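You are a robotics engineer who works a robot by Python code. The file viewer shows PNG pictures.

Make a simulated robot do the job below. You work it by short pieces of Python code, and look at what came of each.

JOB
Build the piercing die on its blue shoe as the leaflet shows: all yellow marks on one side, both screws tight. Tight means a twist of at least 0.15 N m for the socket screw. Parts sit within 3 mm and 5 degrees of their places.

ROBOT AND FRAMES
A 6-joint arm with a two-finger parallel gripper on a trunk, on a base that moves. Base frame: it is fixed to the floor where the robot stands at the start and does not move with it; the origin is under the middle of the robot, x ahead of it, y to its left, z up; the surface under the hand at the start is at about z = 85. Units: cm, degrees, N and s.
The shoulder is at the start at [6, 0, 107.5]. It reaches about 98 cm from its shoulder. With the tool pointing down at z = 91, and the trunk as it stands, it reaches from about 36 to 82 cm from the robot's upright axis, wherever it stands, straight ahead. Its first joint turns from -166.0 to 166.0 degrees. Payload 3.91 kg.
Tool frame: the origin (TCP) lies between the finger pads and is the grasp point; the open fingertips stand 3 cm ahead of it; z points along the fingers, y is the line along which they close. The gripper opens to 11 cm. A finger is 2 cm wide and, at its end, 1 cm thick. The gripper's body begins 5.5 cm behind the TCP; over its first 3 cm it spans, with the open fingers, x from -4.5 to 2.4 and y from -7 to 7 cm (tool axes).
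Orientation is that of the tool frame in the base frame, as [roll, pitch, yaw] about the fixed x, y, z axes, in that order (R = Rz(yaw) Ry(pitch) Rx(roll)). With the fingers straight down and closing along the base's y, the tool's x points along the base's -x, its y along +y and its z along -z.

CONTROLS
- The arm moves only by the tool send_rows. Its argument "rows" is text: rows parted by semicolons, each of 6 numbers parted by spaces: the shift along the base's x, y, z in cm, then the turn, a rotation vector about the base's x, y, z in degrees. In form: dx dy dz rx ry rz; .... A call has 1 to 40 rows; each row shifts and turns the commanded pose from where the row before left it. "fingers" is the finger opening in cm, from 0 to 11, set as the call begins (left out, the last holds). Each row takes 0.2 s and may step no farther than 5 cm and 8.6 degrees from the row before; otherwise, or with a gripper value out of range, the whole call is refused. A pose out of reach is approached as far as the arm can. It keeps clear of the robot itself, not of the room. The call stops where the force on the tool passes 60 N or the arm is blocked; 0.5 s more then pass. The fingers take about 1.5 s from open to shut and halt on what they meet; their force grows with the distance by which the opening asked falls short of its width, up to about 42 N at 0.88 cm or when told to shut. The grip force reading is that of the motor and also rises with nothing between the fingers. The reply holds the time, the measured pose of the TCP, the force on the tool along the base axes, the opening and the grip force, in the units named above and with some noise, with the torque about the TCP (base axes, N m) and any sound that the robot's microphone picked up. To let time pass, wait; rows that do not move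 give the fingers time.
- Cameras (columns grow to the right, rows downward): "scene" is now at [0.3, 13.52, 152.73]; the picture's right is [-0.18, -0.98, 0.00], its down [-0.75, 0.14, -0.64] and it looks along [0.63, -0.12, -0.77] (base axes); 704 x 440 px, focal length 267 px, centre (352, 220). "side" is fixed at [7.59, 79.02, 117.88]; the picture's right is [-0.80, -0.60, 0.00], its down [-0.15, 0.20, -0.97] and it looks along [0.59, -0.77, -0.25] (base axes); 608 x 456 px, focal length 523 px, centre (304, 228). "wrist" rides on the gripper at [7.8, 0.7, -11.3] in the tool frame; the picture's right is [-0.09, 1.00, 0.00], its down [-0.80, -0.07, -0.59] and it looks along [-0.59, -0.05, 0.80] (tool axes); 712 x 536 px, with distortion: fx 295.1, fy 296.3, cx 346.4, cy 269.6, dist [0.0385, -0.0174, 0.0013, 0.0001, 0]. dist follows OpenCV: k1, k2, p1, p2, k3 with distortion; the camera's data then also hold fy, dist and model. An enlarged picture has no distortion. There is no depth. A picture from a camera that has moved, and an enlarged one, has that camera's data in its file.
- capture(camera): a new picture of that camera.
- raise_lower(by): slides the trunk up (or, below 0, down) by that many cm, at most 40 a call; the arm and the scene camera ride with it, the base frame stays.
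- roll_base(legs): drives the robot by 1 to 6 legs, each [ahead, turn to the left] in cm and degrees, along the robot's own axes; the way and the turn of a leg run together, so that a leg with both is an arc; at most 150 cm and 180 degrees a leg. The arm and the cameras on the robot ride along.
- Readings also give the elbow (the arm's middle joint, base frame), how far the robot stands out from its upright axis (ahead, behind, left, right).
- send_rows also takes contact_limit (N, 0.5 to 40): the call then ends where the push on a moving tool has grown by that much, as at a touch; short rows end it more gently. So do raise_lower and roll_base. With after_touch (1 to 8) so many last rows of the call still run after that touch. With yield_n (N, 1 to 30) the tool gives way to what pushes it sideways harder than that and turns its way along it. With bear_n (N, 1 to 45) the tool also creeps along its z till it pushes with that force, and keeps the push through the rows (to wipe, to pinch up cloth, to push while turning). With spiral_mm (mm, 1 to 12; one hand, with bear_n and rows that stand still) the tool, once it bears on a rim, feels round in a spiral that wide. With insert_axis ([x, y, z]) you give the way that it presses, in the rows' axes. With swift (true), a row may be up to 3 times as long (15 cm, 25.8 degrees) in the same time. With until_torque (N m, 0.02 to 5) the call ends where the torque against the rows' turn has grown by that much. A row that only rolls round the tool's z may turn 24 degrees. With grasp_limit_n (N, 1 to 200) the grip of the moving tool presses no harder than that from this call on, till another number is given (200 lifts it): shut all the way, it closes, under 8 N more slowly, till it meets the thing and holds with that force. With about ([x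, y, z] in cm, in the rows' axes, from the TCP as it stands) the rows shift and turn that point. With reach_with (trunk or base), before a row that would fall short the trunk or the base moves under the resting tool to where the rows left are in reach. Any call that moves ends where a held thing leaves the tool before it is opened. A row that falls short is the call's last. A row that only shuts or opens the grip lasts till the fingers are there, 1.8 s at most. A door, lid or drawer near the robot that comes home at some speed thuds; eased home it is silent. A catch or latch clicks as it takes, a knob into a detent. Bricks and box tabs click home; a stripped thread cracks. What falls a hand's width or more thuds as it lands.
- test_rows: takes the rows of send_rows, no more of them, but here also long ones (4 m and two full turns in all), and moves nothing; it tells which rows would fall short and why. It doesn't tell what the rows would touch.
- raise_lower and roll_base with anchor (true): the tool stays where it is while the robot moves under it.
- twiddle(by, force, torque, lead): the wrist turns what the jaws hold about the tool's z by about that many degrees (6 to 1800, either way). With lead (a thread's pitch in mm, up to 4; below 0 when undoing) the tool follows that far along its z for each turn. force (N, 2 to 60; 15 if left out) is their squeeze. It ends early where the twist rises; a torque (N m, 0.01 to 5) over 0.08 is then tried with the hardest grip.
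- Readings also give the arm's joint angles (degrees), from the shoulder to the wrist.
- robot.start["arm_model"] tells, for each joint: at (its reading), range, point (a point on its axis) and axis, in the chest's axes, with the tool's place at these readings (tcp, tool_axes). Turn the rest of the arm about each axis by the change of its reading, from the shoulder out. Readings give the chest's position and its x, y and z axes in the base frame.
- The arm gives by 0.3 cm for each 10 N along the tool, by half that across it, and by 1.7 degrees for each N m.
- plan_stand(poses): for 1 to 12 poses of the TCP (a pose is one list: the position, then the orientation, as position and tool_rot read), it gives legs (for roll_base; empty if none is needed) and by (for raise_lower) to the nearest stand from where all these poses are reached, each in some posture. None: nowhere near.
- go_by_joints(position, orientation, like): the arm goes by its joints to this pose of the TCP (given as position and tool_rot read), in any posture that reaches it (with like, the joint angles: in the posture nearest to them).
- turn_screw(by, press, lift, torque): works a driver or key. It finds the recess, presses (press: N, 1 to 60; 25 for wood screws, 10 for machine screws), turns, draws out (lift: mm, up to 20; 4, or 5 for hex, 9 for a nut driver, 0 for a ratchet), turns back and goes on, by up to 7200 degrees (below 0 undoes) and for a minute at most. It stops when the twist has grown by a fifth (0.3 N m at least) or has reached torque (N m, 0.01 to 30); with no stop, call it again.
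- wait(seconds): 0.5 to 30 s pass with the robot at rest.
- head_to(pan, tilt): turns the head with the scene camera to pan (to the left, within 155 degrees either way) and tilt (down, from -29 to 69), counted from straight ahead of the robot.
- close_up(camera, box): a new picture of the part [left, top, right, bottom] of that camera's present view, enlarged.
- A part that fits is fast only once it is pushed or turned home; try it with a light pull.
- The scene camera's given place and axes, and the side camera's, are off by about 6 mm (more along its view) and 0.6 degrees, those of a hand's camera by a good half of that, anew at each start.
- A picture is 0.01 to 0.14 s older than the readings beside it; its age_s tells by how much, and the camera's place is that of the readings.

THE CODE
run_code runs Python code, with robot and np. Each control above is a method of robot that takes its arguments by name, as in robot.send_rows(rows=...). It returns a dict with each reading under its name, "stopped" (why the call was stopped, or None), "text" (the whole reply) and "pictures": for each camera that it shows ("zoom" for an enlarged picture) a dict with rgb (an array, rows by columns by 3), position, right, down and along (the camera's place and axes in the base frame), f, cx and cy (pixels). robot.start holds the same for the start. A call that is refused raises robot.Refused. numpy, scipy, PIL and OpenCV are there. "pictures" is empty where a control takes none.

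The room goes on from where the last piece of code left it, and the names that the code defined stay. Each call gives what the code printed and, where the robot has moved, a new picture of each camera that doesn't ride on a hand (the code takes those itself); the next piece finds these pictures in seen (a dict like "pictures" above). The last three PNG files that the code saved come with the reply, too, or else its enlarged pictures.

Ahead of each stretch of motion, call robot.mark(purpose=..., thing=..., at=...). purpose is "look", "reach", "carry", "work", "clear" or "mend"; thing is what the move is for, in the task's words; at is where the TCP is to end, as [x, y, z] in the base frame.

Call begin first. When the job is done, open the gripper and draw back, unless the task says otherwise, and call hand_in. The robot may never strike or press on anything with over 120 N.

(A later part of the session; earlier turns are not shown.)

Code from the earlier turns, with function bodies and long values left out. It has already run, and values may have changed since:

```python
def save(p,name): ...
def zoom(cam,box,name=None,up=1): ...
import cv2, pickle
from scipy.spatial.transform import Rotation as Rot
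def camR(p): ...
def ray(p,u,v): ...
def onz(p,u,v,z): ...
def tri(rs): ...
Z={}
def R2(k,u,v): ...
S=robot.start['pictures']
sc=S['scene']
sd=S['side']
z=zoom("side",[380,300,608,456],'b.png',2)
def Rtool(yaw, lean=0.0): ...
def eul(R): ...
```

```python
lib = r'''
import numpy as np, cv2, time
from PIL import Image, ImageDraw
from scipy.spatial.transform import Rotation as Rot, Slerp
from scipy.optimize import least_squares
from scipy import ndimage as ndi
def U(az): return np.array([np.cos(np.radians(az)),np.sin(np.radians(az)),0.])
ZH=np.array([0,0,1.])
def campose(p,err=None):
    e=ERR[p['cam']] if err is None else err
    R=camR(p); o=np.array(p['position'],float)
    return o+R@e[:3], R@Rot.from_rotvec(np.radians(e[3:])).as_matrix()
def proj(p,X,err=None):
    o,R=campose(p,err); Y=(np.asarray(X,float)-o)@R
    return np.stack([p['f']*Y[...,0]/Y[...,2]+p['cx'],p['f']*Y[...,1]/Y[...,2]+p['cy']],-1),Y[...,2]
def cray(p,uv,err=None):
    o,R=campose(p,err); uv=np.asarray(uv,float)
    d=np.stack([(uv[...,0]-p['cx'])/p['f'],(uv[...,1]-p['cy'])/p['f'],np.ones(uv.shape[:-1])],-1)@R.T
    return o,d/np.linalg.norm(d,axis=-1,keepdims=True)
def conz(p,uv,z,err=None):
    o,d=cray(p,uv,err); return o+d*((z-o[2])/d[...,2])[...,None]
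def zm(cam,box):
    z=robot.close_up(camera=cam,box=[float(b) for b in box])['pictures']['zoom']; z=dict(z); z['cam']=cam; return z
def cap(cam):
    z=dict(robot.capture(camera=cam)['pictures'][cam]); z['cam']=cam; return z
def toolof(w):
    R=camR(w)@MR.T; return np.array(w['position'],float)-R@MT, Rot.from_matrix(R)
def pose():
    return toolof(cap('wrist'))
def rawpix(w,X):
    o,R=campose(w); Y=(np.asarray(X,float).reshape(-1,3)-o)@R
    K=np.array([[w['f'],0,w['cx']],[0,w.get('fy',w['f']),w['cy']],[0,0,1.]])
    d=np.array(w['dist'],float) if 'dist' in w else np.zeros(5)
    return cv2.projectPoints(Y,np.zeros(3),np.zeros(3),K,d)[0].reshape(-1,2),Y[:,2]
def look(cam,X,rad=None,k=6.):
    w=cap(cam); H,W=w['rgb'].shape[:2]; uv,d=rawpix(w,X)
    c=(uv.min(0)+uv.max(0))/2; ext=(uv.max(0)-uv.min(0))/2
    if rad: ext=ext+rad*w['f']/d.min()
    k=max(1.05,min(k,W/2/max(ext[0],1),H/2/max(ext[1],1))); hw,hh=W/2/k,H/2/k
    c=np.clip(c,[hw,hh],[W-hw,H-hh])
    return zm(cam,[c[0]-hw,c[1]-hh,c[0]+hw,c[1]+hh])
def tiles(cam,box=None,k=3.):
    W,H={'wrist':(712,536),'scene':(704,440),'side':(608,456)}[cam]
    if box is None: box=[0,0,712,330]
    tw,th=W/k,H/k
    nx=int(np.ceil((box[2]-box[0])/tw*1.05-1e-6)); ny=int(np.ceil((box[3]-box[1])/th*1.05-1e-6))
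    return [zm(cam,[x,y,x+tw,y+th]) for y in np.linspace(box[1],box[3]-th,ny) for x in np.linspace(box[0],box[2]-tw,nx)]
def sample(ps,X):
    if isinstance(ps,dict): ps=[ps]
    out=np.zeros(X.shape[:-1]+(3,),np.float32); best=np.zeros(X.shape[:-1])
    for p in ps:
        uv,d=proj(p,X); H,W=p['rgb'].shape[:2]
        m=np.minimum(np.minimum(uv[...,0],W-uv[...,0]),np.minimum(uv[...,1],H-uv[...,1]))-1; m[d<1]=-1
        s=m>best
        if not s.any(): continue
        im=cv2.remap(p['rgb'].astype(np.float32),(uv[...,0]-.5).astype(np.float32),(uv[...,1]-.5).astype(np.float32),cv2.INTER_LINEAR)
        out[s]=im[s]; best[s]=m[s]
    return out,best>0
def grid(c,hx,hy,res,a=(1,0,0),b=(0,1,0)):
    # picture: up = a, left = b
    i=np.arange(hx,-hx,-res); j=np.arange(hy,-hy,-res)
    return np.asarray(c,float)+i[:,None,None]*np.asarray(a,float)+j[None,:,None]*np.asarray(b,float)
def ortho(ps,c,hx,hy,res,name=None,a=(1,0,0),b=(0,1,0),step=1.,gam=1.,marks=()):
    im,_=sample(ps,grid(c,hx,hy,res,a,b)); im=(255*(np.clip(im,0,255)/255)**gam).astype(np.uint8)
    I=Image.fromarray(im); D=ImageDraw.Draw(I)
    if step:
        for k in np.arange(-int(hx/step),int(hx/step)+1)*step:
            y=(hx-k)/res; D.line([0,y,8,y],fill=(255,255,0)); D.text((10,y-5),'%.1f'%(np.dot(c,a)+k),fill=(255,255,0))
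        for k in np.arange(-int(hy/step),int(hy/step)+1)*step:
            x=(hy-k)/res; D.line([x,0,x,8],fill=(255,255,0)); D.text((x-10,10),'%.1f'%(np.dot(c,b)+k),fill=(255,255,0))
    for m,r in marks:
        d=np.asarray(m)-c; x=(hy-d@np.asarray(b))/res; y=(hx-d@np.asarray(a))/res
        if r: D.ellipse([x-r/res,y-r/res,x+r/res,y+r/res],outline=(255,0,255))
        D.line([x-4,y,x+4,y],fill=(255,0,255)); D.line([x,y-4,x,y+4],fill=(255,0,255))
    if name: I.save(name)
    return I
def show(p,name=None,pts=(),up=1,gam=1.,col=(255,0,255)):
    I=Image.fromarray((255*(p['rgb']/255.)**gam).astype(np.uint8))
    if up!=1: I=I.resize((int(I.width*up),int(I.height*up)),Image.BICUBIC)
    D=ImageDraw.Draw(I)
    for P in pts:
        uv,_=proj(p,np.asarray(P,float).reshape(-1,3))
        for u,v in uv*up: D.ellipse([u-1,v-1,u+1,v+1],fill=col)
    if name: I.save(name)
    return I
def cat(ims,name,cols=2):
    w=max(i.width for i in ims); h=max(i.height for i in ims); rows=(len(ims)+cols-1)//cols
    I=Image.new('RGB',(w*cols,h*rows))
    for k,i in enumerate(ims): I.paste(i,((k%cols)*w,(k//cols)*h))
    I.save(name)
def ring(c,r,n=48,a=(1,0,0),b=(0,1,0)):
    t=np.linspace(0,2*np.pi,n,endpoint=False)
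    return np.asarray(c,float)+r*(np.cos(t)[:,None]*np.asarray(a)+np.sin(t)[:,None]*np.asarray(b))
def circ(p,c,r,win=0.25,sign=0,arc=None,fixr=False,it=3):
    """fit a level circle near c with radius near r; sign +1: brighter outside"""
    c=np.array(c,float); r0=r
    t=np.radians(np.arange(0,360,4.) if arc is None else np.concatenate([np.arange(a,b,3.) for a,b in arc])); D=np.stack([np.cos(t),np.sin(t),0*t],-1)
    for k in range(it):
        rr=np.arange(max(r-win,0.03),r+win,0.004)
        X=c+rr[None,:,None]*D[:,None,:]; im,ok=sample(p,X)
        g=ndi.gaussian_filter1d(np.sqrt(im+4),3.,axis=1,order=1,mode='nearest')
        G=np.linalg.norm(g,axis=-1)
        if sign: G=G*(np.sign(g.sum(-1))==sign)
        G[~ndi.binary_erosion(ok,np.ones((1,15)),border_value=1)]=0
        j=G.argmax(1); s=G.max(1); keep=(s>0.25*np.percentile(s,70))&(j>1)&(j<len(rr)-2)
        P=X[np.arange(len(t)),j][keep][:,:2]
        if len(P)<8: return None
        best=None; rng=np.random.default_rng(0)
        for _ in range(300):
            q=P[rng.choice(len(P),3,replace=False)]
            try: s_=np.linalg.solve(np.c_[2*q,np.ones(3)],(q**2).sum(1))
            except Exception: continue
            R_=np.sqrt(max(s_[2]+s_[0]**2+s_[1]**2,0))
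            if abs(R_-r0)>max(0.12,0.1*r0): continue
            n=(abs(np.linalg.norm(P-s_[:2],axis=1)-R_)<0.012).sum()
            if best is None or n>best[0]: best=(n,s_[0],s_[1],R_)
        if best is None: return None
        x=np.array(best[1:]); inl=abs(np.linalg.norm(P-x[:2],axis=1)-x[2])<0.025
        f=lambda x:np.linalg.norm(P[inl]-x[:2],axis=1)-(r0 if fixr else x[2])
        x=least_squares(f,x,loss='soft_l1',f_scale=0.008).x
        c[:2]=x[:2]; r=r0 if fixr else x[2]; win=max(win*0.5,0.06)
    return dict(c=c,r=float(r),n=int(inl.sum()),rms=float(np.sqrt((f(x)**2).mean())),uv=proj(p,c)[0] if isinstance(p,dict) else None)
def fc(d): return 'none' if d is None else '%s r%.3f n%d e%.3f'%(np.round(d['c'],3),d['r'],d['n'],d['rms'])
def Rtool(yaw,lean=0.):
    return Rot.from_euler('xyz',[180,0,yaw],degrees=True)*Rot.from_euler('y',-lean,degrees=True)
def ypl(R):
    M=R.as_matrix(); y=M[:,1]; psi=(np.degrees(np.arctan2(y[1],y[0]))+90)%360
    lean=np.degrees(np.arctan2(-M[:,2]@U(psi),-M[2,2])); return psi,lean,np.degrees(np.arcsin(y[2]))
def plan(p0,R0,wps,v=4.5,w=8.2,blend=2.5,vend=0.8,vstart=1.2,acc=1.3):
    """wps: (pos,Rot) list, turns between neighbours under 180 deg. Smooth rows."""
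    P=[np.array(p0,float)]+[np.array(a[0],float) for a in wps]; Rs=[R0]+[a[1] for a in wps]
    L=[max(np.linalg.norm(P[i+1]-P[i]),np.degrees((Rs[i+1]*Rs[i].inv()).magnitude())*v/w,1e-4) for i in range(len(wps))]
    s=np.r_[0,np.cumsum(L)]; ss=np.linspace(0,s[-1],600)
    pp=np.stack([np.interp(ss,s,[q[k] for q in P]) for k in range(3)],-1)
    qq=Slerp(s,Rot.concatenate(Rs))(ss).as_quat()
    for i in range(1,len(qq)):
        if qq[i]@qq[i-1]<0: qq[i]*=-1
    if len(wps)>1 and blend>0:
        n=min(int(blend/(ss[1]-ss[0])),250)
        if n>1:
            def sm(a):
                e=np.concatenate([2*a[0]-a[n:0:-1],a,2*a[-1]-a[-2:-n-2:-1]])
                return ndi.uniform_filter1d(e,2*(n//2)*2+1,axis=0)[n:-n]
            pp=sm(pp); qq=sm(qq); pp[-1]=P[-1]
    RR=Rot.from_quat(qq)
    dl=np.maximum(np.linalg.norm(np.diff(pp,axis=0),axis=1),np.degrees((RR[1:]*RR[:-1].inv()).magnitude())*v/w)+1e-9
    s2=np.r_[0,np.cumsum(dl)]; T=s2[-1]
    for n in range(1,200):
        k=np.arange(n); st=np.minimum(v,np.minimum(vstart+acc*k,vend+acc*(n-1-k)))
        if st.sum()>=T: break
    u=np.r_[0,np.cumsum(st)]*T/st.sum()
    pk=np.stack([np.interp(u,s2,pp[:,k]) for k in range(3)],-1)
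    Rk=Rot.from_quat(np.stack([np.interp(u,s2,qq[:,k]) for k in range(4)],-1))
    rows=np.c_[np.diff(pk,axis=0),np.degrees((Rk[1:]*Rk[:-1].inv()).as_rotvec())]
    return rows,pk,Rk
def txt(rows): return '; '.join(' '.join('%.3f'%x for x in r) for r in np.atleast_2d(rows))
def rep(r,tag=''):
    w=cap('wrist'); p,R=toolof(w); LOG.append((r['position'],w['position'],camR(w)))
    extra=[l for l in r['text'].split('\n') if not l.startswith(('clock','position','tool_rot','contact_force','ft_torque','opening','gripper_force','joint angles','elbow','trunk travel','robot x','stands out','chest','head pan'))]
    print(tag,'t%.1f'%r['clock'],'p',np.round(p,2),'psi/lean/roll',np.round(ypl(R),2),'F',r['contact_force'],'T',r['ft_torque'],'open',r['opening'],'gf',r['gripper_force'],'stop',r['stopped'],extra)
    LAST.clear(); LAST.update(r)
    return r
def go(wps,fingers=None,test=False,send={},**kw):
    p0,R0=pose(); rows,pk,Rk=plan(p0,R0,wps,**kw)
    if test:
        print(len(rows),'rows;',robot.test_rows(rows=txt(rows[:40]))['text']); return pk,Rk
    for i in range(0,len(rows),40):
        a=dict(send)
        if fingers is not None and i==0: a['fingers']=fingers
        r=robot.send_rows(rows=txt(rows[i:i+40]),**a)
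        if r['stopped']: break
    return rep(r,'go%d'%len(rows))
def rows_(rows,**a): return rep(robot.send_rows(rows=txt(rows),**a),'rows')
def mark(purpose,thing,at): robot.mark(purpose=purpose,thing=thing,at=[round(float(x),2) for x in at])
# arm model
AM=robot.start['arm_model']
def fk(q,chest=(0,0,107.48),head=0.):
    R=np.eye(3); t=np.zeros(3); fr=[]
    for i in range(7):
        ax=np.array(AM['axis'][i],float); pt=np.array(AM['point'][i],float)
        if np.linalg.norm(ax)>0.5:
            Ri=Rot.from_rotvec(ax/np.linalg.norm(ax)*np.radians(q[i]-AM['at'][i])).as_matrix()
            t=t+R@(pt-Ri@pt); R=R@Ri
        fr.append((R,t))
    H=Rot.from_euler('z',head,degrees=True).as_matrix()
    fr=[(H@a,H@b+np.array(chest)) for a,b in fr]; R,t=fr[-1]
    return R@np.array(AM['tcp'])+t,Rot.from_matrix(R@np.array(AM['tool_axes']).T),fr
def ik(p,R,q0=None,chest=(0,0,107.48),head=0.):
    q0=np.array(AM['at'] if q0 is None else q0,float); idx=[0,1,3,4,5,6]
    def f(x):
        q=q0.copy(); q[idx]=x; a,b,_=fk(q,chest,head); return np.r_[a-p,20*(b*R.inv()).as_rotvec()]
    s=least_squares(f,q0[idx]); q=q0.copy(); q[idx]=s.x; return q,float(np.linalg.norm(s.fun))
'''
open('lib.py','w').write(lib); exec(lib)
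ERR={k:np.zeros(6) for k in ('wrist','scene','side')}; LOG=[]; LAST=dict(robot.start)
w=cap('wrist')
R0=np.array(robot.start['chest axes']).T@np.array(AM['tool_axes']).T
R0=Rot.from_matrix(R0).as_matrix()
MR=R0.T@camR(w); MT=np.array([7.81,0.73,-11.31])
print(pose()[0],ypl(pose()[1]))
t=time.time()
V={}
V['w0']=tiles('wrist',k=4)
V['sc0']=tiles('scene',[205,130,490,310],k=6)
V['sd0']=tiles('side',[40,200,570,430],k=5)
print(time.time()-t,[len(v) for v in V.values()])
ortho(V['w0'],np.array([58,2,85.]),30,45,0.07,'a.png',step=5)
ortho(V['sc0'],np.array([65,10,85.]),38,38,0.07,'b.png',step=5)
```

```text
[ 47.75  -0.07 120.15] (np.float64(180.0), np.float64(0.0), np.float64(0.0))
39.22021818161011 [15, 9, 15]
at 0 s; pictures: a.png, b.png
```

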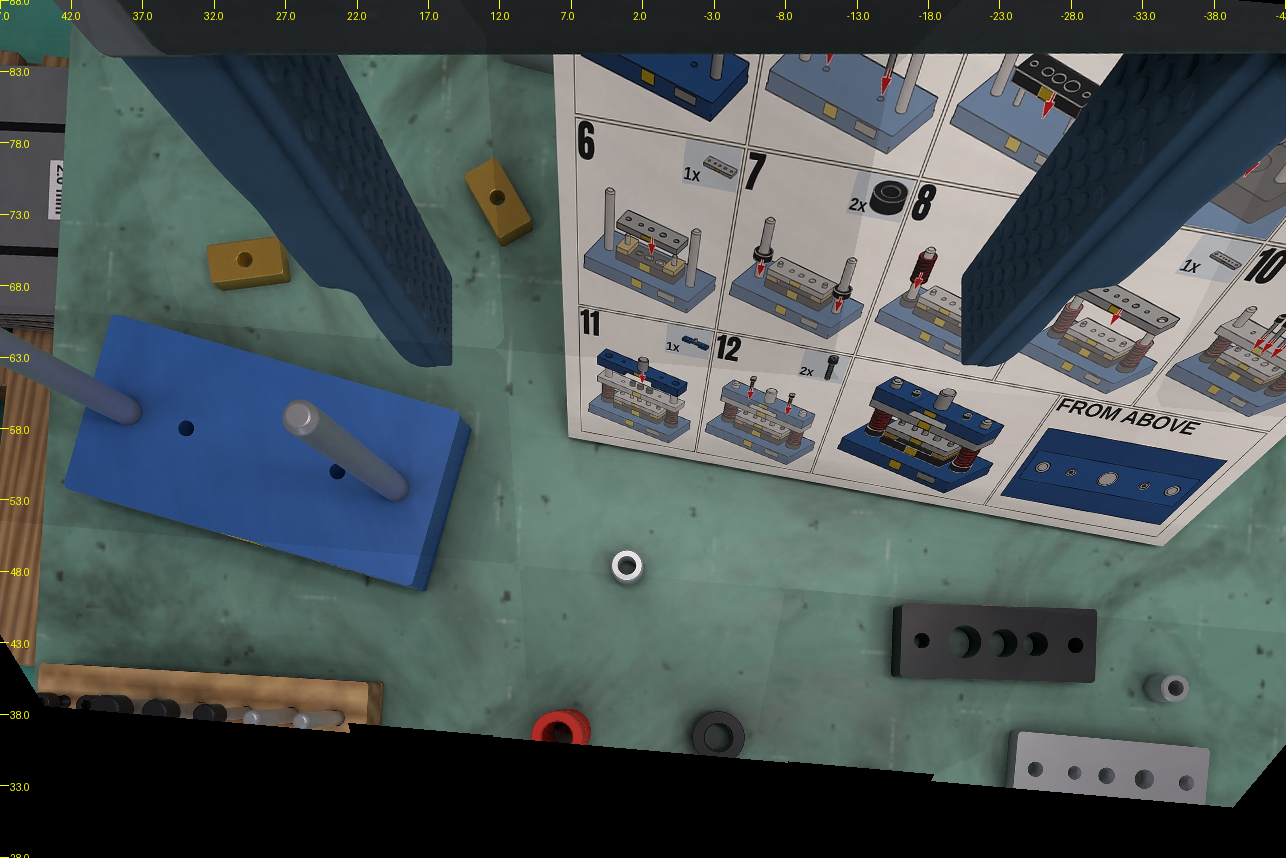

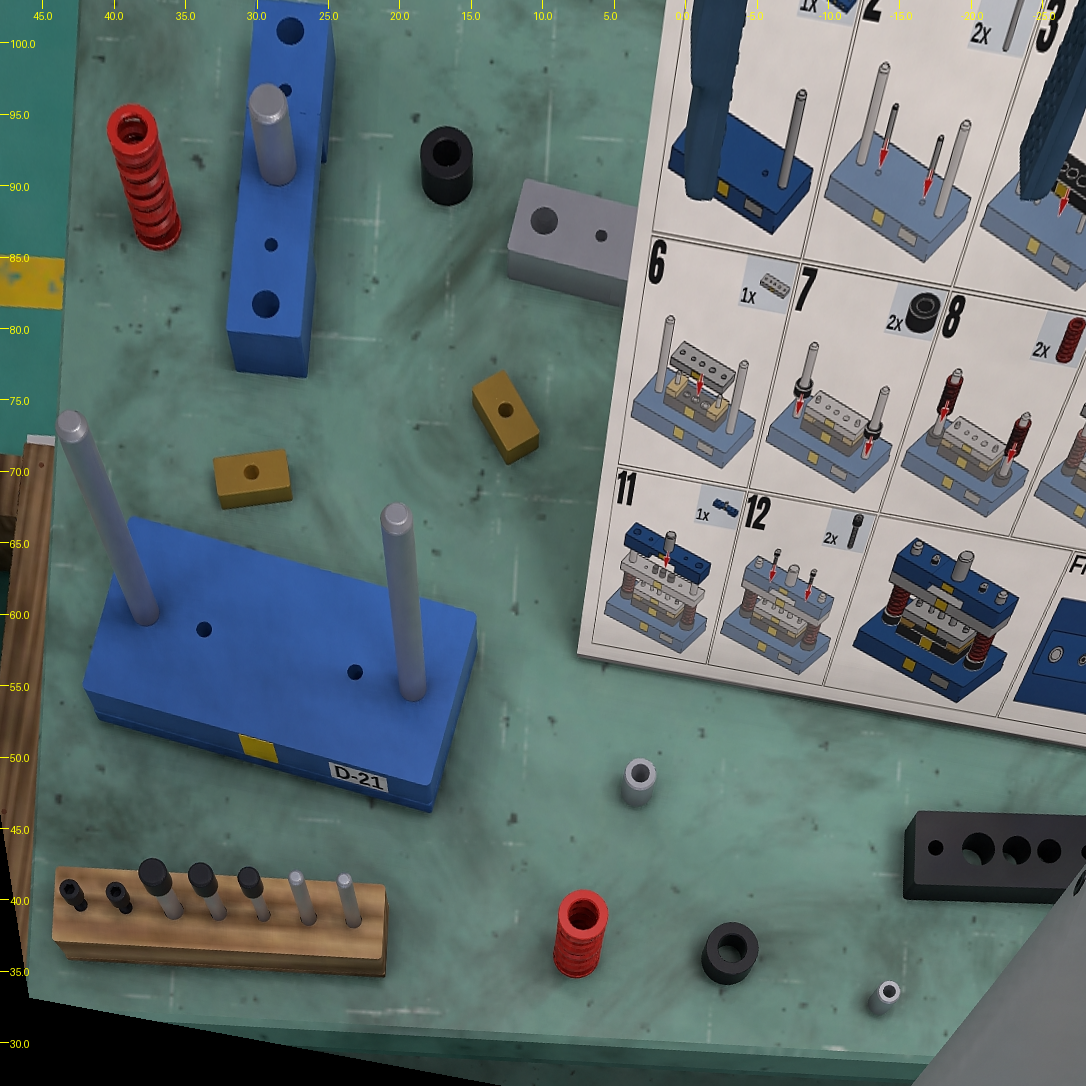

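```python
PSI=255.3
mark('reach','dowel pin',[37.6,23.0,94.0])
r=go([([37.7,23.0,98.5],Rtool(PSI))],fingers=3.0)
print(r['joint angles'],r['chest position'])
V['w1']=tiles('wrist',k=3)
show(cap('wrist'),'a.png',up=1.5)
ortho(V['w1'],np.array([42,28,85.]),18,18,0.035,'b.png',step=2)
```

```text
go13 t3.0 p [37.69 22.97 98.55] psi/lean/roll [255.37  -0.12  -0.2 ] F [-0.6, 0.7, 0.7] T [-0.03, 0.0, -0.02] open 3.04 gf 0.0 stop None ["joints allow a turn about the tool's z of: [210.0, -130.0]"]
[-36.2, 13.3, 0.0, 127.8, -0.3, 38.8, -39.0] [0.04, -0.06, 107.45]
at 3 s; pictures: scene, side, a.png, b.png
```

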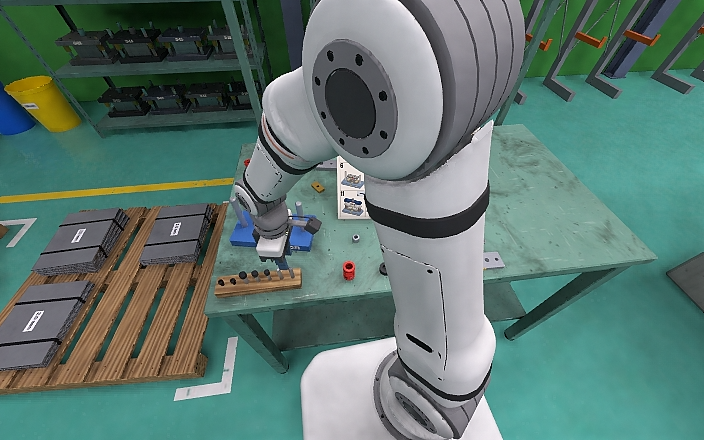

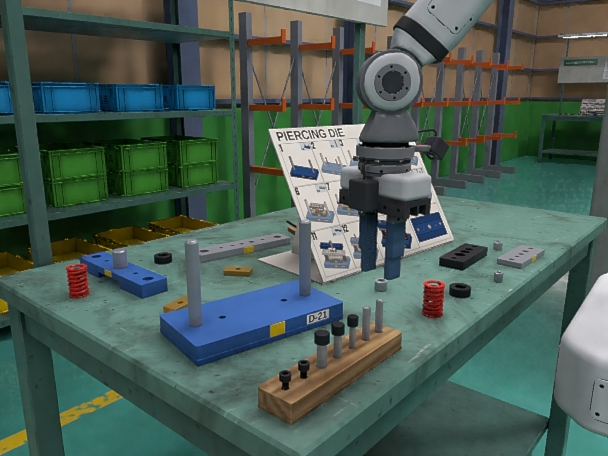

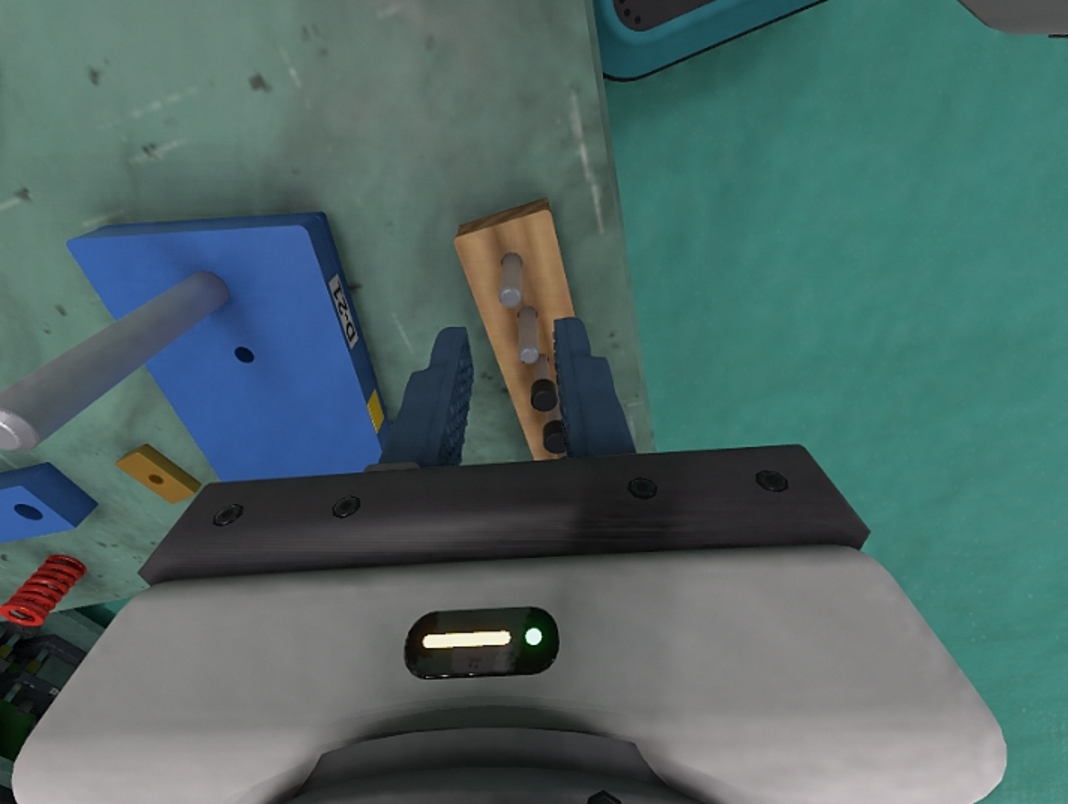

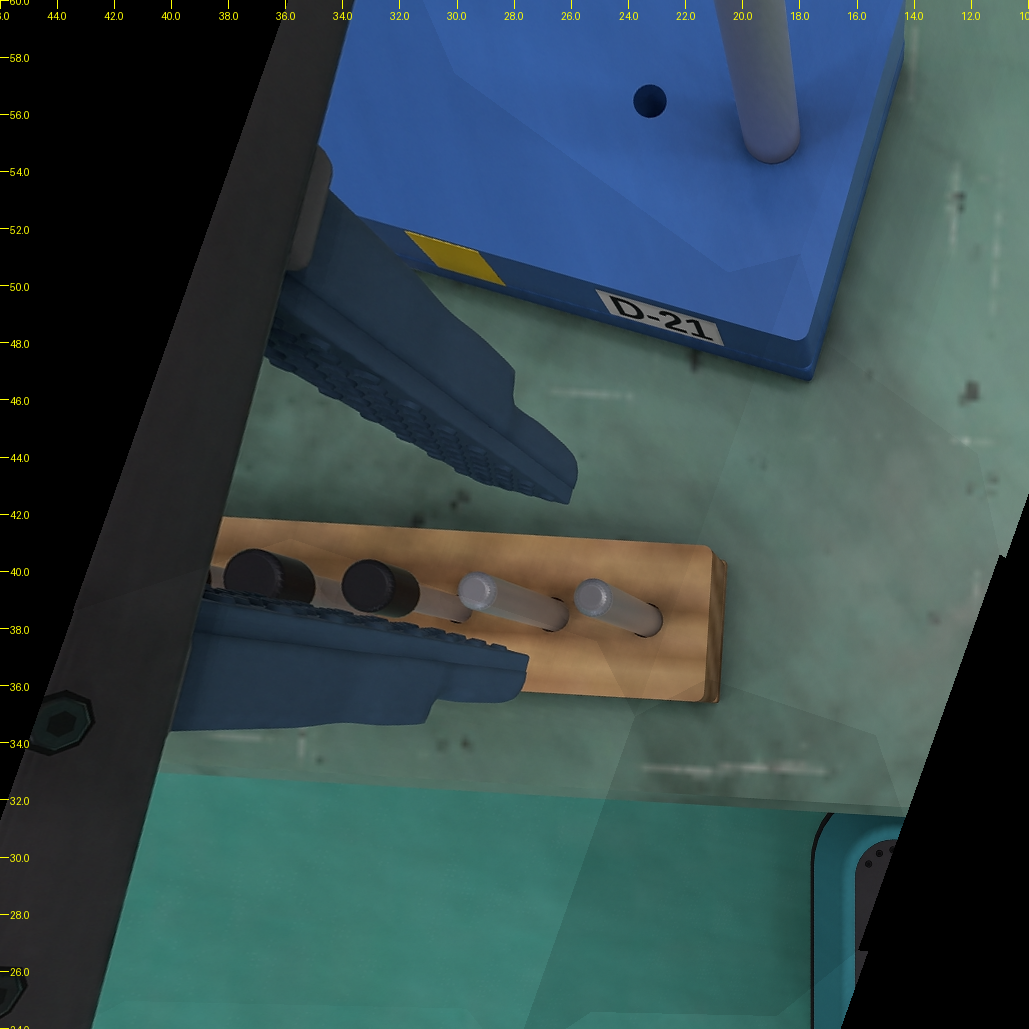

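```python
lib2=r'''
OBS=[]   # (point id, picture header, uv, weight)
PT={}    # id -> [xyz, on_table]
def hdr(p): return {k:v for k,v in p.items() if k!='rgb'}
def besttile(ps,X):
    b=None
    for p in ps:
        uv,d=proj(p,X); H,W=p['rgb'].shape[:2]; m=min(uv[0],W-uv[0],uv[1],H-uv[1])
        if d>1 and m>3 and (b is None or m>b[0]): b=(m,p,uv)
    return b
def tableimg(ps,G):
    out=np.zeros(G.shape[:2],np.float32); best=np.zeros(G.shape[:2]); okk=np.zeros(G.shape[:2],bool)
    for p in ps:
        uv,d=proj(p,G); H,W=p['rgb'].shape[:2]
        m=np.minimum(np.minimum(uv[...,0],W-uv[...,0]),np.minimum(uv[...,1],H-uv[...,1]))-2; m[d<1]=-1
        s=m>best
        if not s.any(): continue
        src=cv2.GaussianBlur(p['rgb'].astype(np.float32),(0,0),1.0)
        im=cv2.remap(src,(uv[...,0]-.5).astype(np.float32),(uv[...,1]-.5).astype(np.float32),cv2.INTER_LINEAR)
        r,g,b=im[...,0],im[...,1],im[...,2]
        gr=(g>r*1.0)&(g>b*0.97)&(g>45)&(r>0.55*g)
        gr=ndi.binary_closing(gr,iterations=4)&(m>0); gr=ndi.binary_erosion(gr,iterations=4)
        L=np.log(g+5); Mk=gr.astype(np.float32)
        hp=cv2.GaussianBlur(L*Mk,(0,0),1.2)/(cv2.GaussianBlur(Mk,(0,0),1.2)+1e-3)-cv2.GaussianBlur(L*Mk,(0,0),8)/(cv2.GaussianBlur(Mk,(0,0),8)+1e-3)
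        out[s]=(hp*Mk)[s]; okk[s]=gr[s]; best[s]=m[s]
    return out,okk
TG=None; TI={}
def tablematch(ref,k,srch=25,half=26,thr=0.8):
    global TG
    TG=grid([68,0,TZ],40,46,0.05)
    for n in (ref,k):
        if n not in TI: TI[n]=tableimg(V[n],TG)
    A,a=TI[ref]; B,b=TI[k]; ok=ndi.minimum_filter(a&b,2*half+1)
    gx=cv2.Sobel(A,cv2.CV_32F,1,0); gy=cv2.Sobel(A,cv2.CV_32F,0,1); bx=lambda x:cv2.blur(x,(half,half))
    xx,yy,xy=bx(gx*gx),bx(gy*gy),bx(gx*gy); e=(xx+yy)/2-np.sqrt(((xx-yy)/2)**2+xy**2); e[~ok]=0
    m=half+srch+2; e[:m]=0;e[-m:]=0;e[:,:m]=0;e[:,-m:]=0; n=0; sh=[]
    for _ in range(80):
        i,j=np.unravel_index(e.argmax(),e.shape)
        if e[i,j]<=2e-4: break
        e[max(i-36,0):i+36,max(j-36,0):j+36]=0
        C=cv2.matchTemplate(B[i-half-srch:i+half+srch+1,j-half-srch:j+half+srch+1],A[i-half:i+half+1,j-half:j+half+1],cv2.TM_CCOEFF_NORMED)
        u,v=np.unravel_index(C.argmax(),C.shape)
        if C[u,v]<thr or min(u,v)<1 or max(u,v)>2*srch-1: continue
        du=u-srch+(C[u-1,v]-C[u+1,v])/(2*(C[u-1,v]-2*C[u,v]+C[u+1,v])); dv=v-srch+(C[u,v-1]-C[u,v+1])/(2*(C[u,v-1]-2*C[u,v]+C[u,v+1]))
        X=TG[i,j]; Y=X+np.array([-du,-dv,0])*0.05
        p=besttile(V[ref],X); q=besttile(V[k],Y)
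        if p is None or q is None: continue
        pid='t%d'%len(PT); PT[pid]=[X.copy(),True]
        OBS.append((pid,hdr(p[1]),p[2],1.)); OBS.append((pid,hdr(q[1]),q[2],1.)); n+=1; sh.append(Y-X)
    print(ref,k,n,'matches; shift',np.round(np.median(sh,0),3) if n else None,'sd',np.round(np.std(sh,0),3) if n else None)
def addobs(pid,p,uv,X,w=1.):
    if pid not in PT: PT[pid]=[np.array(X,float),False]
    OBS.append((pid,hdr(p),np.array(uv,float),w))
def ba(verbose=True,extra=None):
    global TZ
    ids=list(PT); ix={k:i for i,k in enumerate(ids)}; cams=['wrist','scene','side']
    pi=np.array([ix[o[0]] for o in OBS]); ci=np.array([cams.index(o[1]['cam']) for o in OBS])
    R0=np.array([camR(o[1]) for o in OBS]); o0=np.array([o[1]['position'] for o in OBS],float)
    dc=np.array([[(o[2][0]-o[1]['cx'])/o[1]['f'],(o[2][1]-o[1]['cy'])/o[1]['f'],1] for o in OBS]); dc/=np.linalg.norm(dc,axis=1,keepdims=True)
    X0=np.array([PT[k][0] for k in ids]); tab=np.array([PT[k][1] for k in ids])
    dist=np.linalg.norm(X0[pi]-o0,axis=1); wt=np.array([o[3] for o in OBS])/(0.008+dist*0.0004)
    def solve(x):
        E=x[:18].reshape(3,6); dR=Rot.from_rotvec(np.radians(E[:,3:])).as_matrix()
        o=o0+np.einsum('nij,nj->ni',R0,E[ci,:3]); d=np.einsum('nij,njk,nk->ni',R0,dR[ci],dc)
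        P=(np.eye(3)-d[:,:,None]*d[:,None,:]); W=P*(wt**2)[:,None,None]
        A=np.zeros((len(ids),3,3)); b=np.zeros((len(ids),3)); np.add.at(A,pi,W); np.add.at(b,pi,np.einsum('nij,nj->ni',W,o))
        A[tab,2,2]+=1e8; b[tab,2]+=1e8*x[18]; A+=np.eye(3)*1e-3; b+=X0*1e-3
        X=np.linalg.solve(A,b[...,None])[...,0]
        return X,np.einsum('nij,nj->ni',P,X[pi]-o)
    sig=np.r_[.25,.25,.35,.3,.3,.3, .45,.45,.7,.5,.5,.5, .45,.45,.7,.5,.5,.5]
    def f(x):
        X,e=solve(x); e=e*wt[:,None]; n=np.linalg.norm(e,axis=1); e=e*(np.sqrt(np.log1p((n/1.5)**2))*1.5/(n+1e-9))[:,None]
        return np.r_[e.ravel(),x[:18]/sig,(x[18]-85)/0.3,extra(x) if extra else []]
    x=np.r_[ERR['wrist'],ERR['scene'],ERR['side'],TZ]
    s=least_squares(f,x,x_scale=0.1); x=s.x; X,e=solve(x)
    sd=np.sqrt(np.diag(np.linalg.inv(s.jac.T@s.jac)))
    for i,c in enumerate(cams): ERR[c]=x[6*i:6*i+6].copy()
    TZ=x[18]; TI.clear()
    for k in ids: PT[k][0]=X[ix[k]]
    n=np.linalg.norm(e,axis=1)
    if verbose:
        for i,c in enumerate(cams): print(c,np.round(ERR[c],3),'sd',np.round(sd[6*i:6*i+6],3),'med res',np.round(np.median(n[ci==i]),4) if (ci==i).any() else None)
        print('TZ %.3f sd %.3f'%(TZ,sd[18]))
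    return {k:(np.round(X[ix[k]],3),np.round(n[pi==ix[k]],3)) for k in ids if not PT[k][1]}
'''
open('lib2.py','w').write(lib2); exec(lib2)
TZ=85.
tablematch('w0','w1'); tablematch('w0','sc0',srch=35); tablematch('w1','sc0',srch=35); tablematch('sc0','sd0',srch=60,thr=0.7)
for k,c in (('sc','scene'),('sd','side'),('w_','wrist')):
    for n,z in Z.items():
        if n.startswith(k): z['cam']=c
man={'pilL':[('sc_far',181,705),('sd_far',957,254),('w_shoe',1270,722)],
'pilR':[('sc_shoe',920,102),('sd_plate',1000,243),('w_shoe',477,566)],
'holeL':[('sc_shoe',610,278),('sd_far',1164,774),('w_shoe',770,511)],
'holeR':[('sc_shoe',864,296),('sd_rack',327,122),('w_shoe',412,434)],
'd1':[('sc_shoe',859,598),('sd_rack',910,119)],'d2':[('sc_shoe',767,609),('sd_rack',830,161)],
'p1':[('sc_shoe',680,625),('sd_rack',747,220)],'p2':[('sc_shoe',587,635),('sd_rack',657,267)],'p3':[('sc_shoe',495,645),('sd_rack',560,319)],
's1':[('sc_shoe',417,689),('sd_rack',448,498)],'s2':[('sc_shoe',325,700),('sd_rack',336,564)],
'topN':[('sc_far',613,481),('sd_far',662,514)],'topF':[('sc_far',662,152),('sd_far',313,364)],'shank':[('sc_far',620,234),('sd_far',468,322)],
'sprF':[('sc_far',357,293),('sd_far',178,436)],'colF':[('sc_far',960,253),('sd_far',764,354)],'ppL':[('sc_far',1156,311),('sd_plate',122,508)],
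'br1':[('sc_far',578,725),('sd_far',879,674),('w_shoe',512,883)],'br2':[('sc_far',1120,564),('sd_plate',417,663)],
'bushL':[('sc_mid',211,259),('sd_right',103,473)],'bushS':[('sc_mid',915,595),('sd_right',856,421)],'bushM':[('w_right',421,457),('sd_right',852,227)],
'sprN':[('sc_mid',141,553),('sd_right',444,494)],'colN':[('sc_mid',513,564),('sd_right',609,512)],
'die1':[('sc_mid',898,294),('sd_right',568,330),('w_right',1175,540)],'die2':[('sd_right',699,257),('w_right',758,567)],
'str1':[('sd_right',939,339),('w_right',682,107)],'str2':[('sd_right',1061,270),('w_right',200,105)]}
for k,v in man.items():
    X=tri([R2(*a) for a in v])[0]
    for n,u,vv in v: addobs(k,Z[n],[u/2+.25,vv/2+.25],X)
res=ba()
for k,v in res.items(): print(k,v)
```

```text
w0 w1 14 matches; shift [-0.026  0.443  0.   ] sd [0.05  0.065 0.   ]
w0 sc0 61 matches; shift [-0.532  0.65   0.   ] sd [0.177 0.307 0.   ]
w1 sc0 23 matches; shift [-0.441  0.163  0.   ] sd [0.256 0.191 0.   ]
sc0 sd0 72 matches; shift [ 0.62 -0.18  0.  ] sd [0.213 0.447 0.   ]
wrist [ 0.249  0.137 -0.307  0.09   0.047 -0.035] sd [0.033 0.066 0.092 0.042 0.043 0.058] med res 0.0041
scene [-0.491 -0.113  0.773  0.117  0.37   0.017] sd [0.055 0.079 0.092 0.038 0.043 0.052] med res 0.0072
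side [ 0.083  0.33  -0.635  0.193  0.056 -0.144] sd [0.112 0.122 0.111 0.024 0.06  0.023] med res 0.0081
TZ 84.891 sd 0.129
pilL (array([57.988, 36.384, 99.449]), array([0.067, 0.049, 0.005]))
pilR (array([53.029, 18.652, 99.461]), array([0.068, 0.021, 0.019]))
holeL (array([56.956, 32.569, 87.707]), array([0.01 , 0.021, 0.018]))
holeR (array([54.089, 22.538, 87.72 ]), array([0.031, 0.014, 0.01 ]))
d1 (array([37.764, 22.684, 91.866]), array([0.005, 0.005]))
d2 (array([37.935, 25.721, 91.858]), array([0.023, 0.02 ]))
p1 (array([38.098, 28.654, 91.51 ]), array([0.046, 0.037]))
p2 (array([38.264, 31.673, 91.543]), array([0.044, 0.033]))
p3 (array([38.46 , 34.652, 91.521]), array([0.046, 0.032]))
s1 (array([38.635, 37.905, 89.194]), array([0.014, 0.009]))
s2 (array([38.798, 40.916, 89.175]), array([0.015, 0.009]))
topN (array([79.123, 28.469, 87.318]), array([0.005, 0.004]))
topF (array([97.502, 26.742, 87.318]), array([0.022, 0.019]))
shank (array([88.281, 27.575, 90.461]), array([0.026, 0.023]))
sprF (array([87.367, 36.436, 89.833]), array([0.026, 0.021]))
colF (array([90.641, 16.326, 86.374]), array([0.005, 0.005]))
ppL (array([85.838,  9.71 , 86.51 ]), array([0.008, 0.008]))
br1 (array([69.319, 29.83 , 85.92 ]), array([0.005, 0.02 , 0.013]))
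br2 (array([73.62 , 12.351, 85.887]), array([0.003, 0.003]))
bushL (array([48.082,  3.348, 86.7  ]), array([0.005, 0.006]))
bushS (array([ 33.267, -13.479,  86.696]), array([0.005, 0.007]))
bushM (array([ 39.785, -33.918,  86.714]), array([0.003, 0.01 ]))
sprN (array([36.657,  7.588, 89.919]), array([0.005, 0.006]))
colN (array([36.394, -2.911, 86.404]), array([0.009, 0.013]))
die1 (array([ 42.998, -16.665,  86.726]), array([0.008, 0.006, 0.005]))
die2 (array([ 42.665, -27.1  ,  86.705]), array([0.012, 0.003]))
str1 (array([ 34.188, -24.733,  86.112]), array([0.001, 0.   ]))
str2 (array([ 33.247, -35.153,  86.076]), array([0.001, 0.   ]))
at 3 s; pictures: none, as the robot has not moved
```

```python
P=lambda k:PT[k][0].copy()
zd=look('wrist',P('d1'),1.0); zh=look('wrist',P('holeR'),1.0); zp=look('wrist',P('pilR'),1.3)
ims=[]
for z,k,r in ((zd,'d1',0.35),(zh,'holeR',0.52),(zp,'pilR',0.6)):
    c=circ(z,P(k),r); print(k,fc(c))
    ims.append(ortho(z,P(k),1.5,1.5,0.006,step=0.5,marks=[(c['c'],c['r'])] if c else [],gam=0.7))
cat(ims,'a.png',3)
p,R=pose()
def tl(v): return p+R.apply(v)
h=3.04/2
zf=look('wrist',[tl([1,h+1,3]),tl([1,-h-1,3]),tl([-1,0,1])],0.3)
pts=[[tl([x,s*h,3]) for x in np.linspace(-1,1,21) for s in (1,-1)],[tl([x,s*h,z]) for z in np.linspace(-2,3,51) for s in (1,-1) for x in (1,-1)],[tl([1,s*(h+t),3]) for t in np.linspace(0,1,11) for s in (1,-1)]]
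show(zf,'b.png',pts,up=2,gam=0.6)
zs=look('side',[tl([0,0,3]),tl([0,0,-12]),tl([8,0,-12])],2)
show(zs,'c.png',pts,up=2,gam=0.7)
```

```text
d1 [37.744 22.744 91.866] r0.474 n56 e0.010
holeR [54.101 22.527 87.72 ] r0.526 n90 e0.002
pilR [53.143 18.661 99.461] r0.673 n30 e0.009
at 3 s; pictures: a.png, b.png, c.png
```

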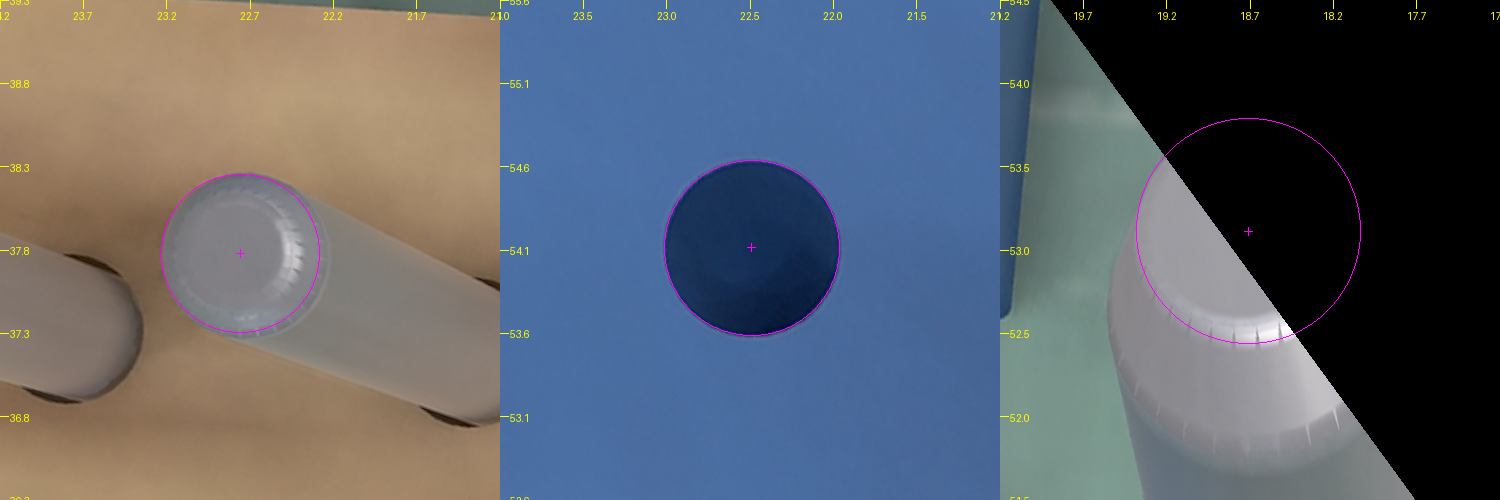

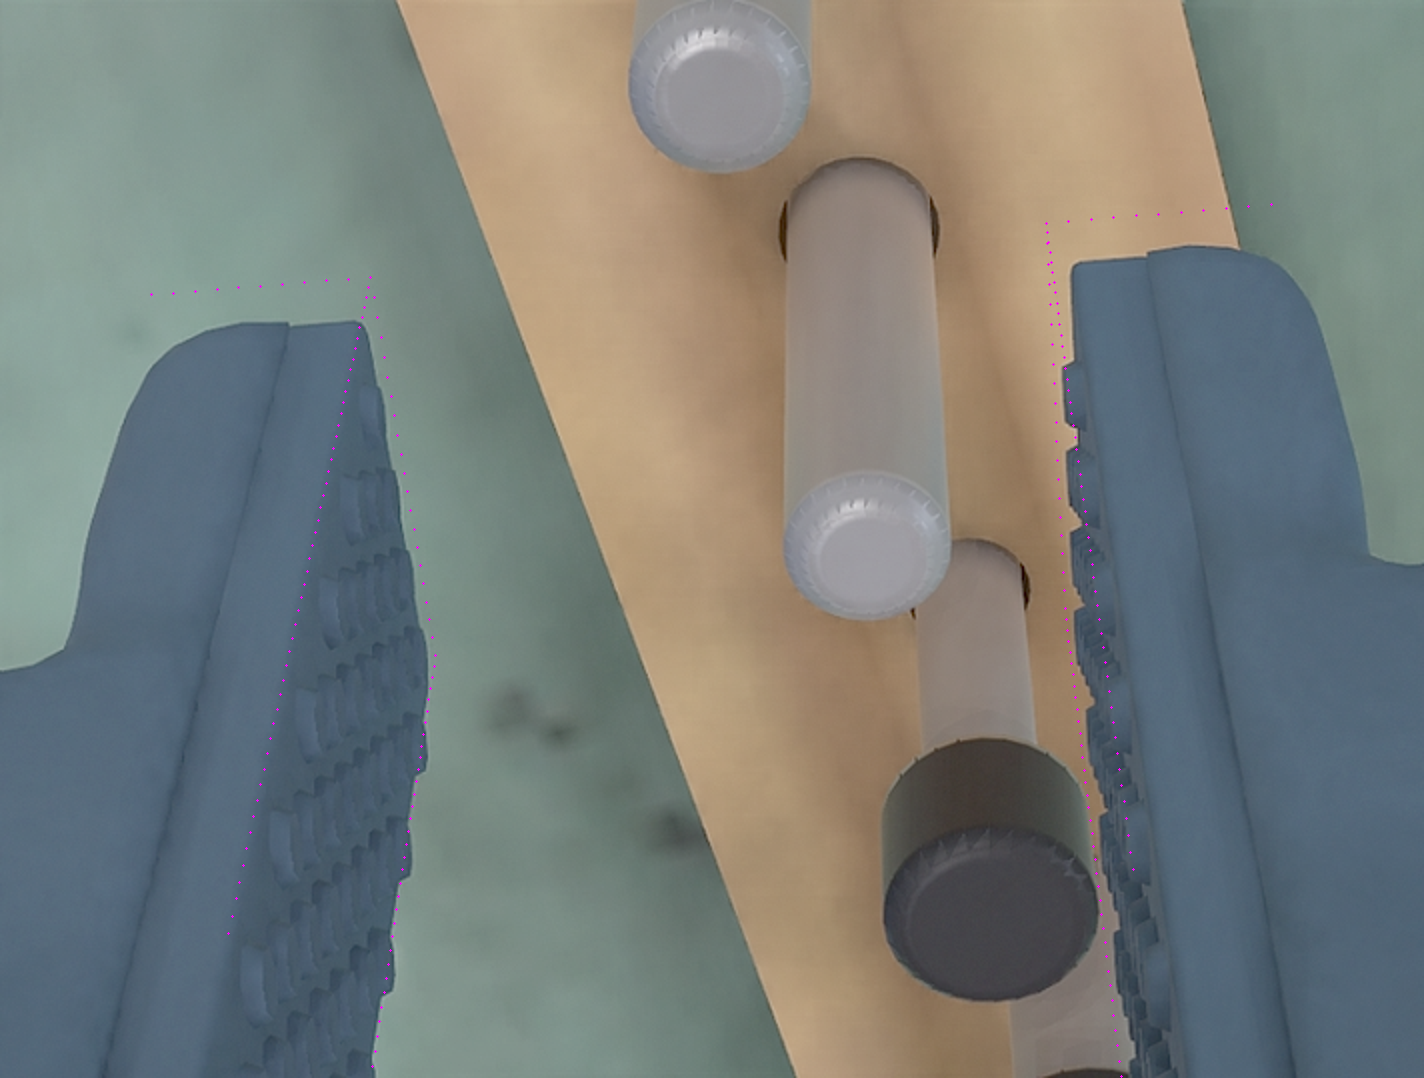

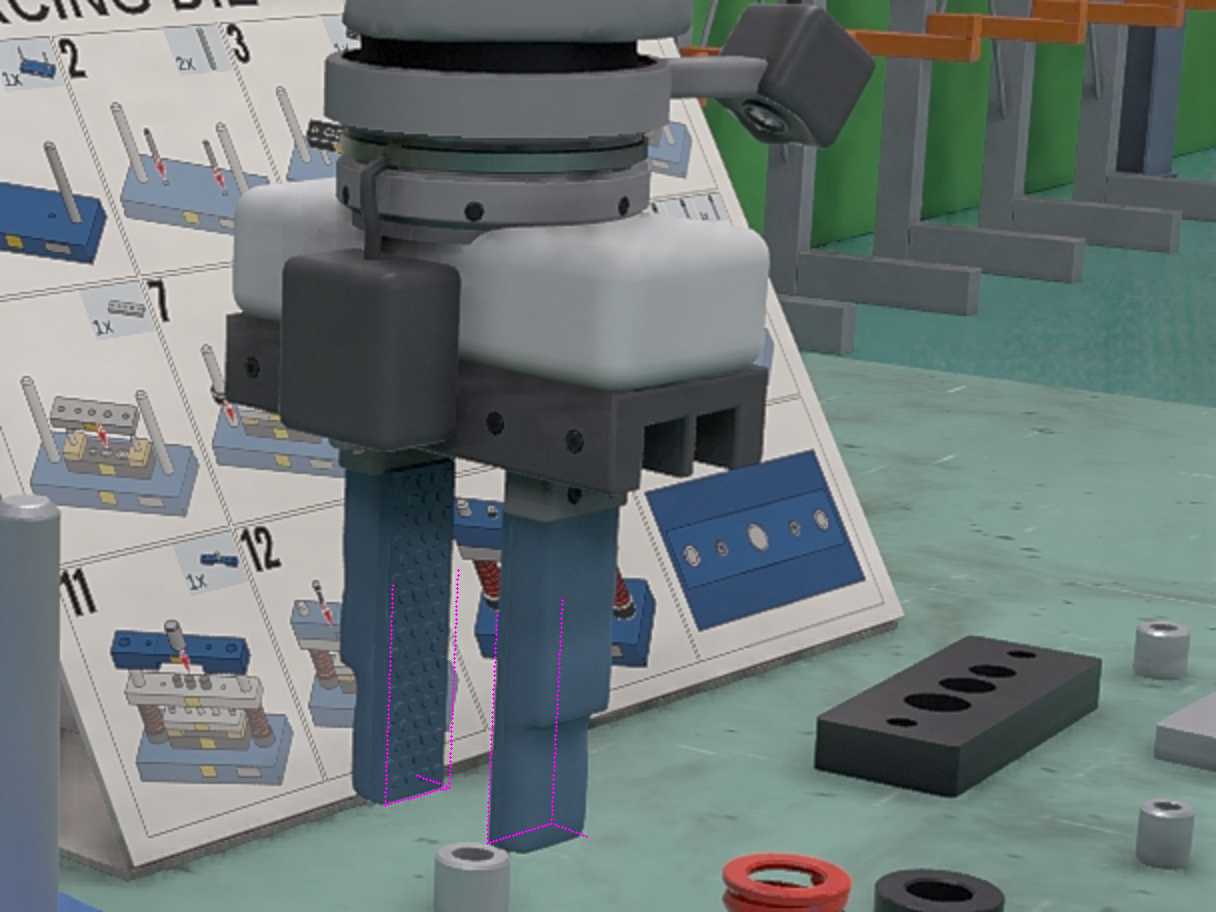

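```python
addobs('holeR',zh,circ(zh,P('holeR'),0.52)['uv'],None,2.)
addobs('d1',zd,proj(zd,np.array([37.775,22.71,91.866]))[0],None,1.)
def grip(w=0.,**a):
    return rep(robot.send_rows(rows='0 0 0 0 0 0',fingers=w,**a),'grip')
mark('reach','dowel pin',[37.77,22.71,92.87])
go([([37.77,22.71,92.87],Rtool(PSI))])
grip(0.)
```

```text
go4 t4.2 p [37.79 22.77 92.9 ] psi/lean/roll [255.34   0.01   0.34] F [-0.1, -0.8, -0.5] T [-0.01, 0.01, -0.02] open 3.04 gf 0.0 stop None ["joints allow a turn about the tool's z of: [210.0, -130.0]"]
grip t4.9 p [37.8  22.77 92.9 ] psi/lean/roll [255.33   0.02   0.33] F [0.7, 0.1, -0.4] T [0.0, -0.03, -0.01] open 0.82 gf 41.6 stop None ['mean force: [-0.02, 0.34, -0.14]', "joints allow a turn about the tool's z of: [210.0, -130.0]"]
at 5 s; pictures: scene, side
```

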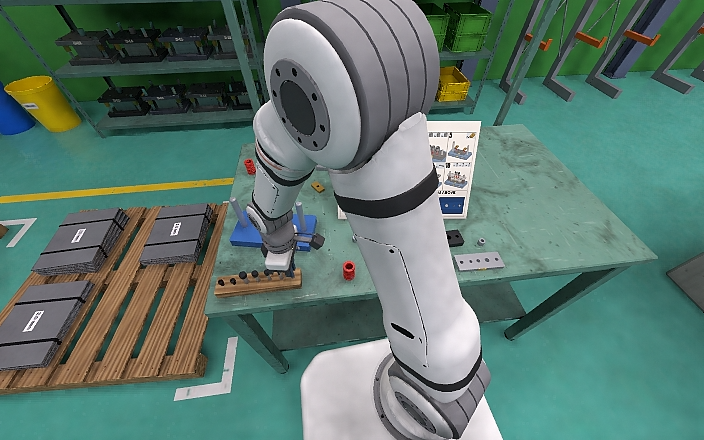

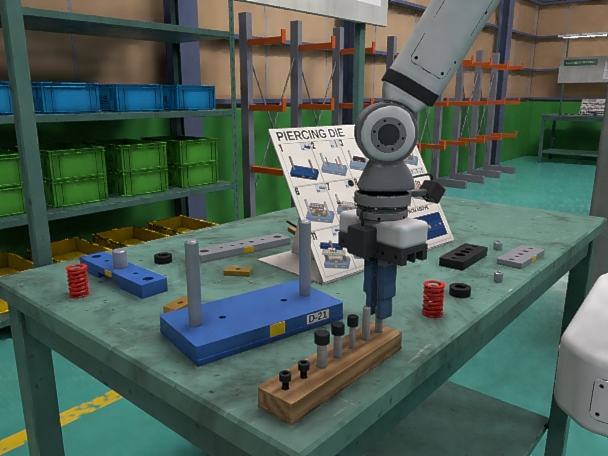

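```python
lib3=r'''
def apply_rows(rows):
    for r in np.atleast_2d(rows):
        CMD[0]=CMD[0]+np.round(r[:3],3); CMD[1]=Rot.from_rotvec(np.radians(np.round(r[3:],3)))*CMD[1]
def send(rows,tag='rows',**a):
    rows=np.atleast_2d(np.array(rows,float))
    r=robot.send_rows(rows=txt(rows),**a)
    if r['stopped'] or any(k in a for k in ('bear_n','yield_n','spiral_mm')): CMD[0],CMD[1]=pose()
    else: apply_rows(rows)
    return rep(r,tag+str(len(rows)))
def go(wps,fingers=None,test=False,opt={},**kw):
    rows,pk,Rk=plan(CMD[0],CMD[1],wps,**kw)
    if test:
        print(len(rows),'rows;',robot.test_rows(rows=txt(rows[:40]))['text']); return pk,Rk
    for i in range(0,len(rows),40):
        a=dict(opt)
        if fingers is not None and i==0: a['fingers']=fingers
        r=send(rows[i:i+40],'go',**a)
        if r['stopped']: break
    return r
def rep(r,tag=''):
    w=cap('wrist'); p,R=toolof(w); LOG.append((r['position'],w['position'],camR(w)))
    extra=[l for l in r['text'].split('\n') if not l.startswith(('clock','position','tool_rot','contact_force','ft_torque','opening','gripper_force','joint angles','elbow','trunk travel','robot x','stands out','chest','head pan','joints allow'))]
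    print(tag,'t%.1f'%r['clock'],'p',np.round(p,2),'off',np.round(p-CMD[0],2),'ypl',np.round(ypl(R),2),'F',r['contact_force'],'T',r['ft_torque'],'open',r['opening'],'gf',r['gripper_force'],'stop',r['stopped'],extra)
    LAST.clear(); LAST.update(r)
    return r
def edges(p,A,B,r,win=0.2,n=30):
    """silhouette of a cylinder with axis near A..B: returns the uv of its mid line and the radii seen"""
    o,_=campose(p); ax=(B-A)/np.linalg.norm(B-A); out=[]
    for t in np.linspace(0,1,n):
        C=A+t*(B-A); s=np.cross(ax,C-o); s/=np.linalg.norm(s); e=[]
        rr=np.arange(r-win,r+win,0.004)
        for sg in (1,-1):
            X=C+sg*rr[None,:,None]*s+np.linspace(-.04,.04,5)[:,None,None]*ax
            im,ok=sample(p,X)
            g=np.linalg.norm(ndi.gaussian_filter1d(np.sqrt(im.mean(0)+4),3.,axis=0,order=1,mode='nearest'),axis=-1)
            e.append(rr[g.argmax()] if ok.all() else np.nan)
        out.append((t,(e[0]-e[1])/2,(e[0]+e[1])/2,*s))
    return np.array(out)
def linefit(t,y,tol=0.012):
    ok=np.isfinite(y); t=t[ok]; y=y[ok]; best=None
    for i in range(len(t)):
        for j in range(i+3,len(t)):
            b=(y[j]-y[i])/(t[j]-t[i]); inl=abs(y-y[i]-b*(t-t[i]))<tol
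            if best is None or inl.sum()>best.sum(): best=inl
    c=np.polyfit(t[best],y[best],1); return c,int(best.sum())
def cyl(p,A,B,r,win=0.2,tag=''):
    E=edges(p,np.array(A,float),np.array(B,float),r,win); E[abs(E[:,2]-np.nanmedian(E[:,2]))>0.03,1]=np.nan
    c,n=linefit(E[:,0],E[:,1]); s=E[:,3:].mean(0)
    print(tag,p['cam'],'dir',np.round(s,2),'offA %.3f offB %.3f r %.3f n %d'%(c[1],c[0]+c[1],np.nanmedian(E[:,2]),n))
    return s,c[1],c[0]+c[1]
'''
open('lib3.py','w').write(lib3); exec(lib3)
CMD=[np.array([37.78,22.74,92.82]), Rtool(PSI)*Rot.from_quat([0,0,0,1])]
R1=Rot.from_matrix(camR(V['w1'][0])@MR.T)
CMD[1]=(Rtool(PSI)*R1.inv())*Rtool(PSI)
print(ypl(CMD[1]))
G0=pose()
zg=look('wrist',[[37.77,22.71,92],[37.77,22.71,87.5]],1.0)
hR=np.array([54.10,22.53,87.72])
mark('carry','dowel pin',[54.1,22.53,93.2])
go([([37.78,22.74,98.0],CMD[1]),([54.1,22.53,98.0],Rtool(PSI)),([54.1,22.53,96.8],Rtool(PSI))],blend=1.5)
p,R=pose()
def tl(v): return p+R.apply(v)
z1=look('wrist',[tl([0,0,1]),tl([0,0,9])],1.0); z2=look('side',[tl([0,0,1]),hR],1.0); z3=look('scene',[tl([0,0,1]),hR],1.0)
pts=[ring(hR,0.525),[tl([0,0,k]) for k in range(1,9)]]
cat([show(zg),show(z1,None,pts),show(z2,None,pts),show(z3,None,pts)],'a.png')
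show(cap('wrist'),'b.png',up=1.5)
```

```text
(np.float64(255.23536630791622), np.float64(0.11793084265843962), np.float64(0.2023152536530718))
go8 t7.0 p [54.15 22.48 96.82] off [ 0.05 -0.05  0.02] ypl [255.33   0.09  -0.11] F [-0.3, -0.4, -0.1] T [0.01, 0.02, 0.01] open 0.81 gf 42.3 stop None []
at 7 s; pictures: scene, side, a.png, b.png
```

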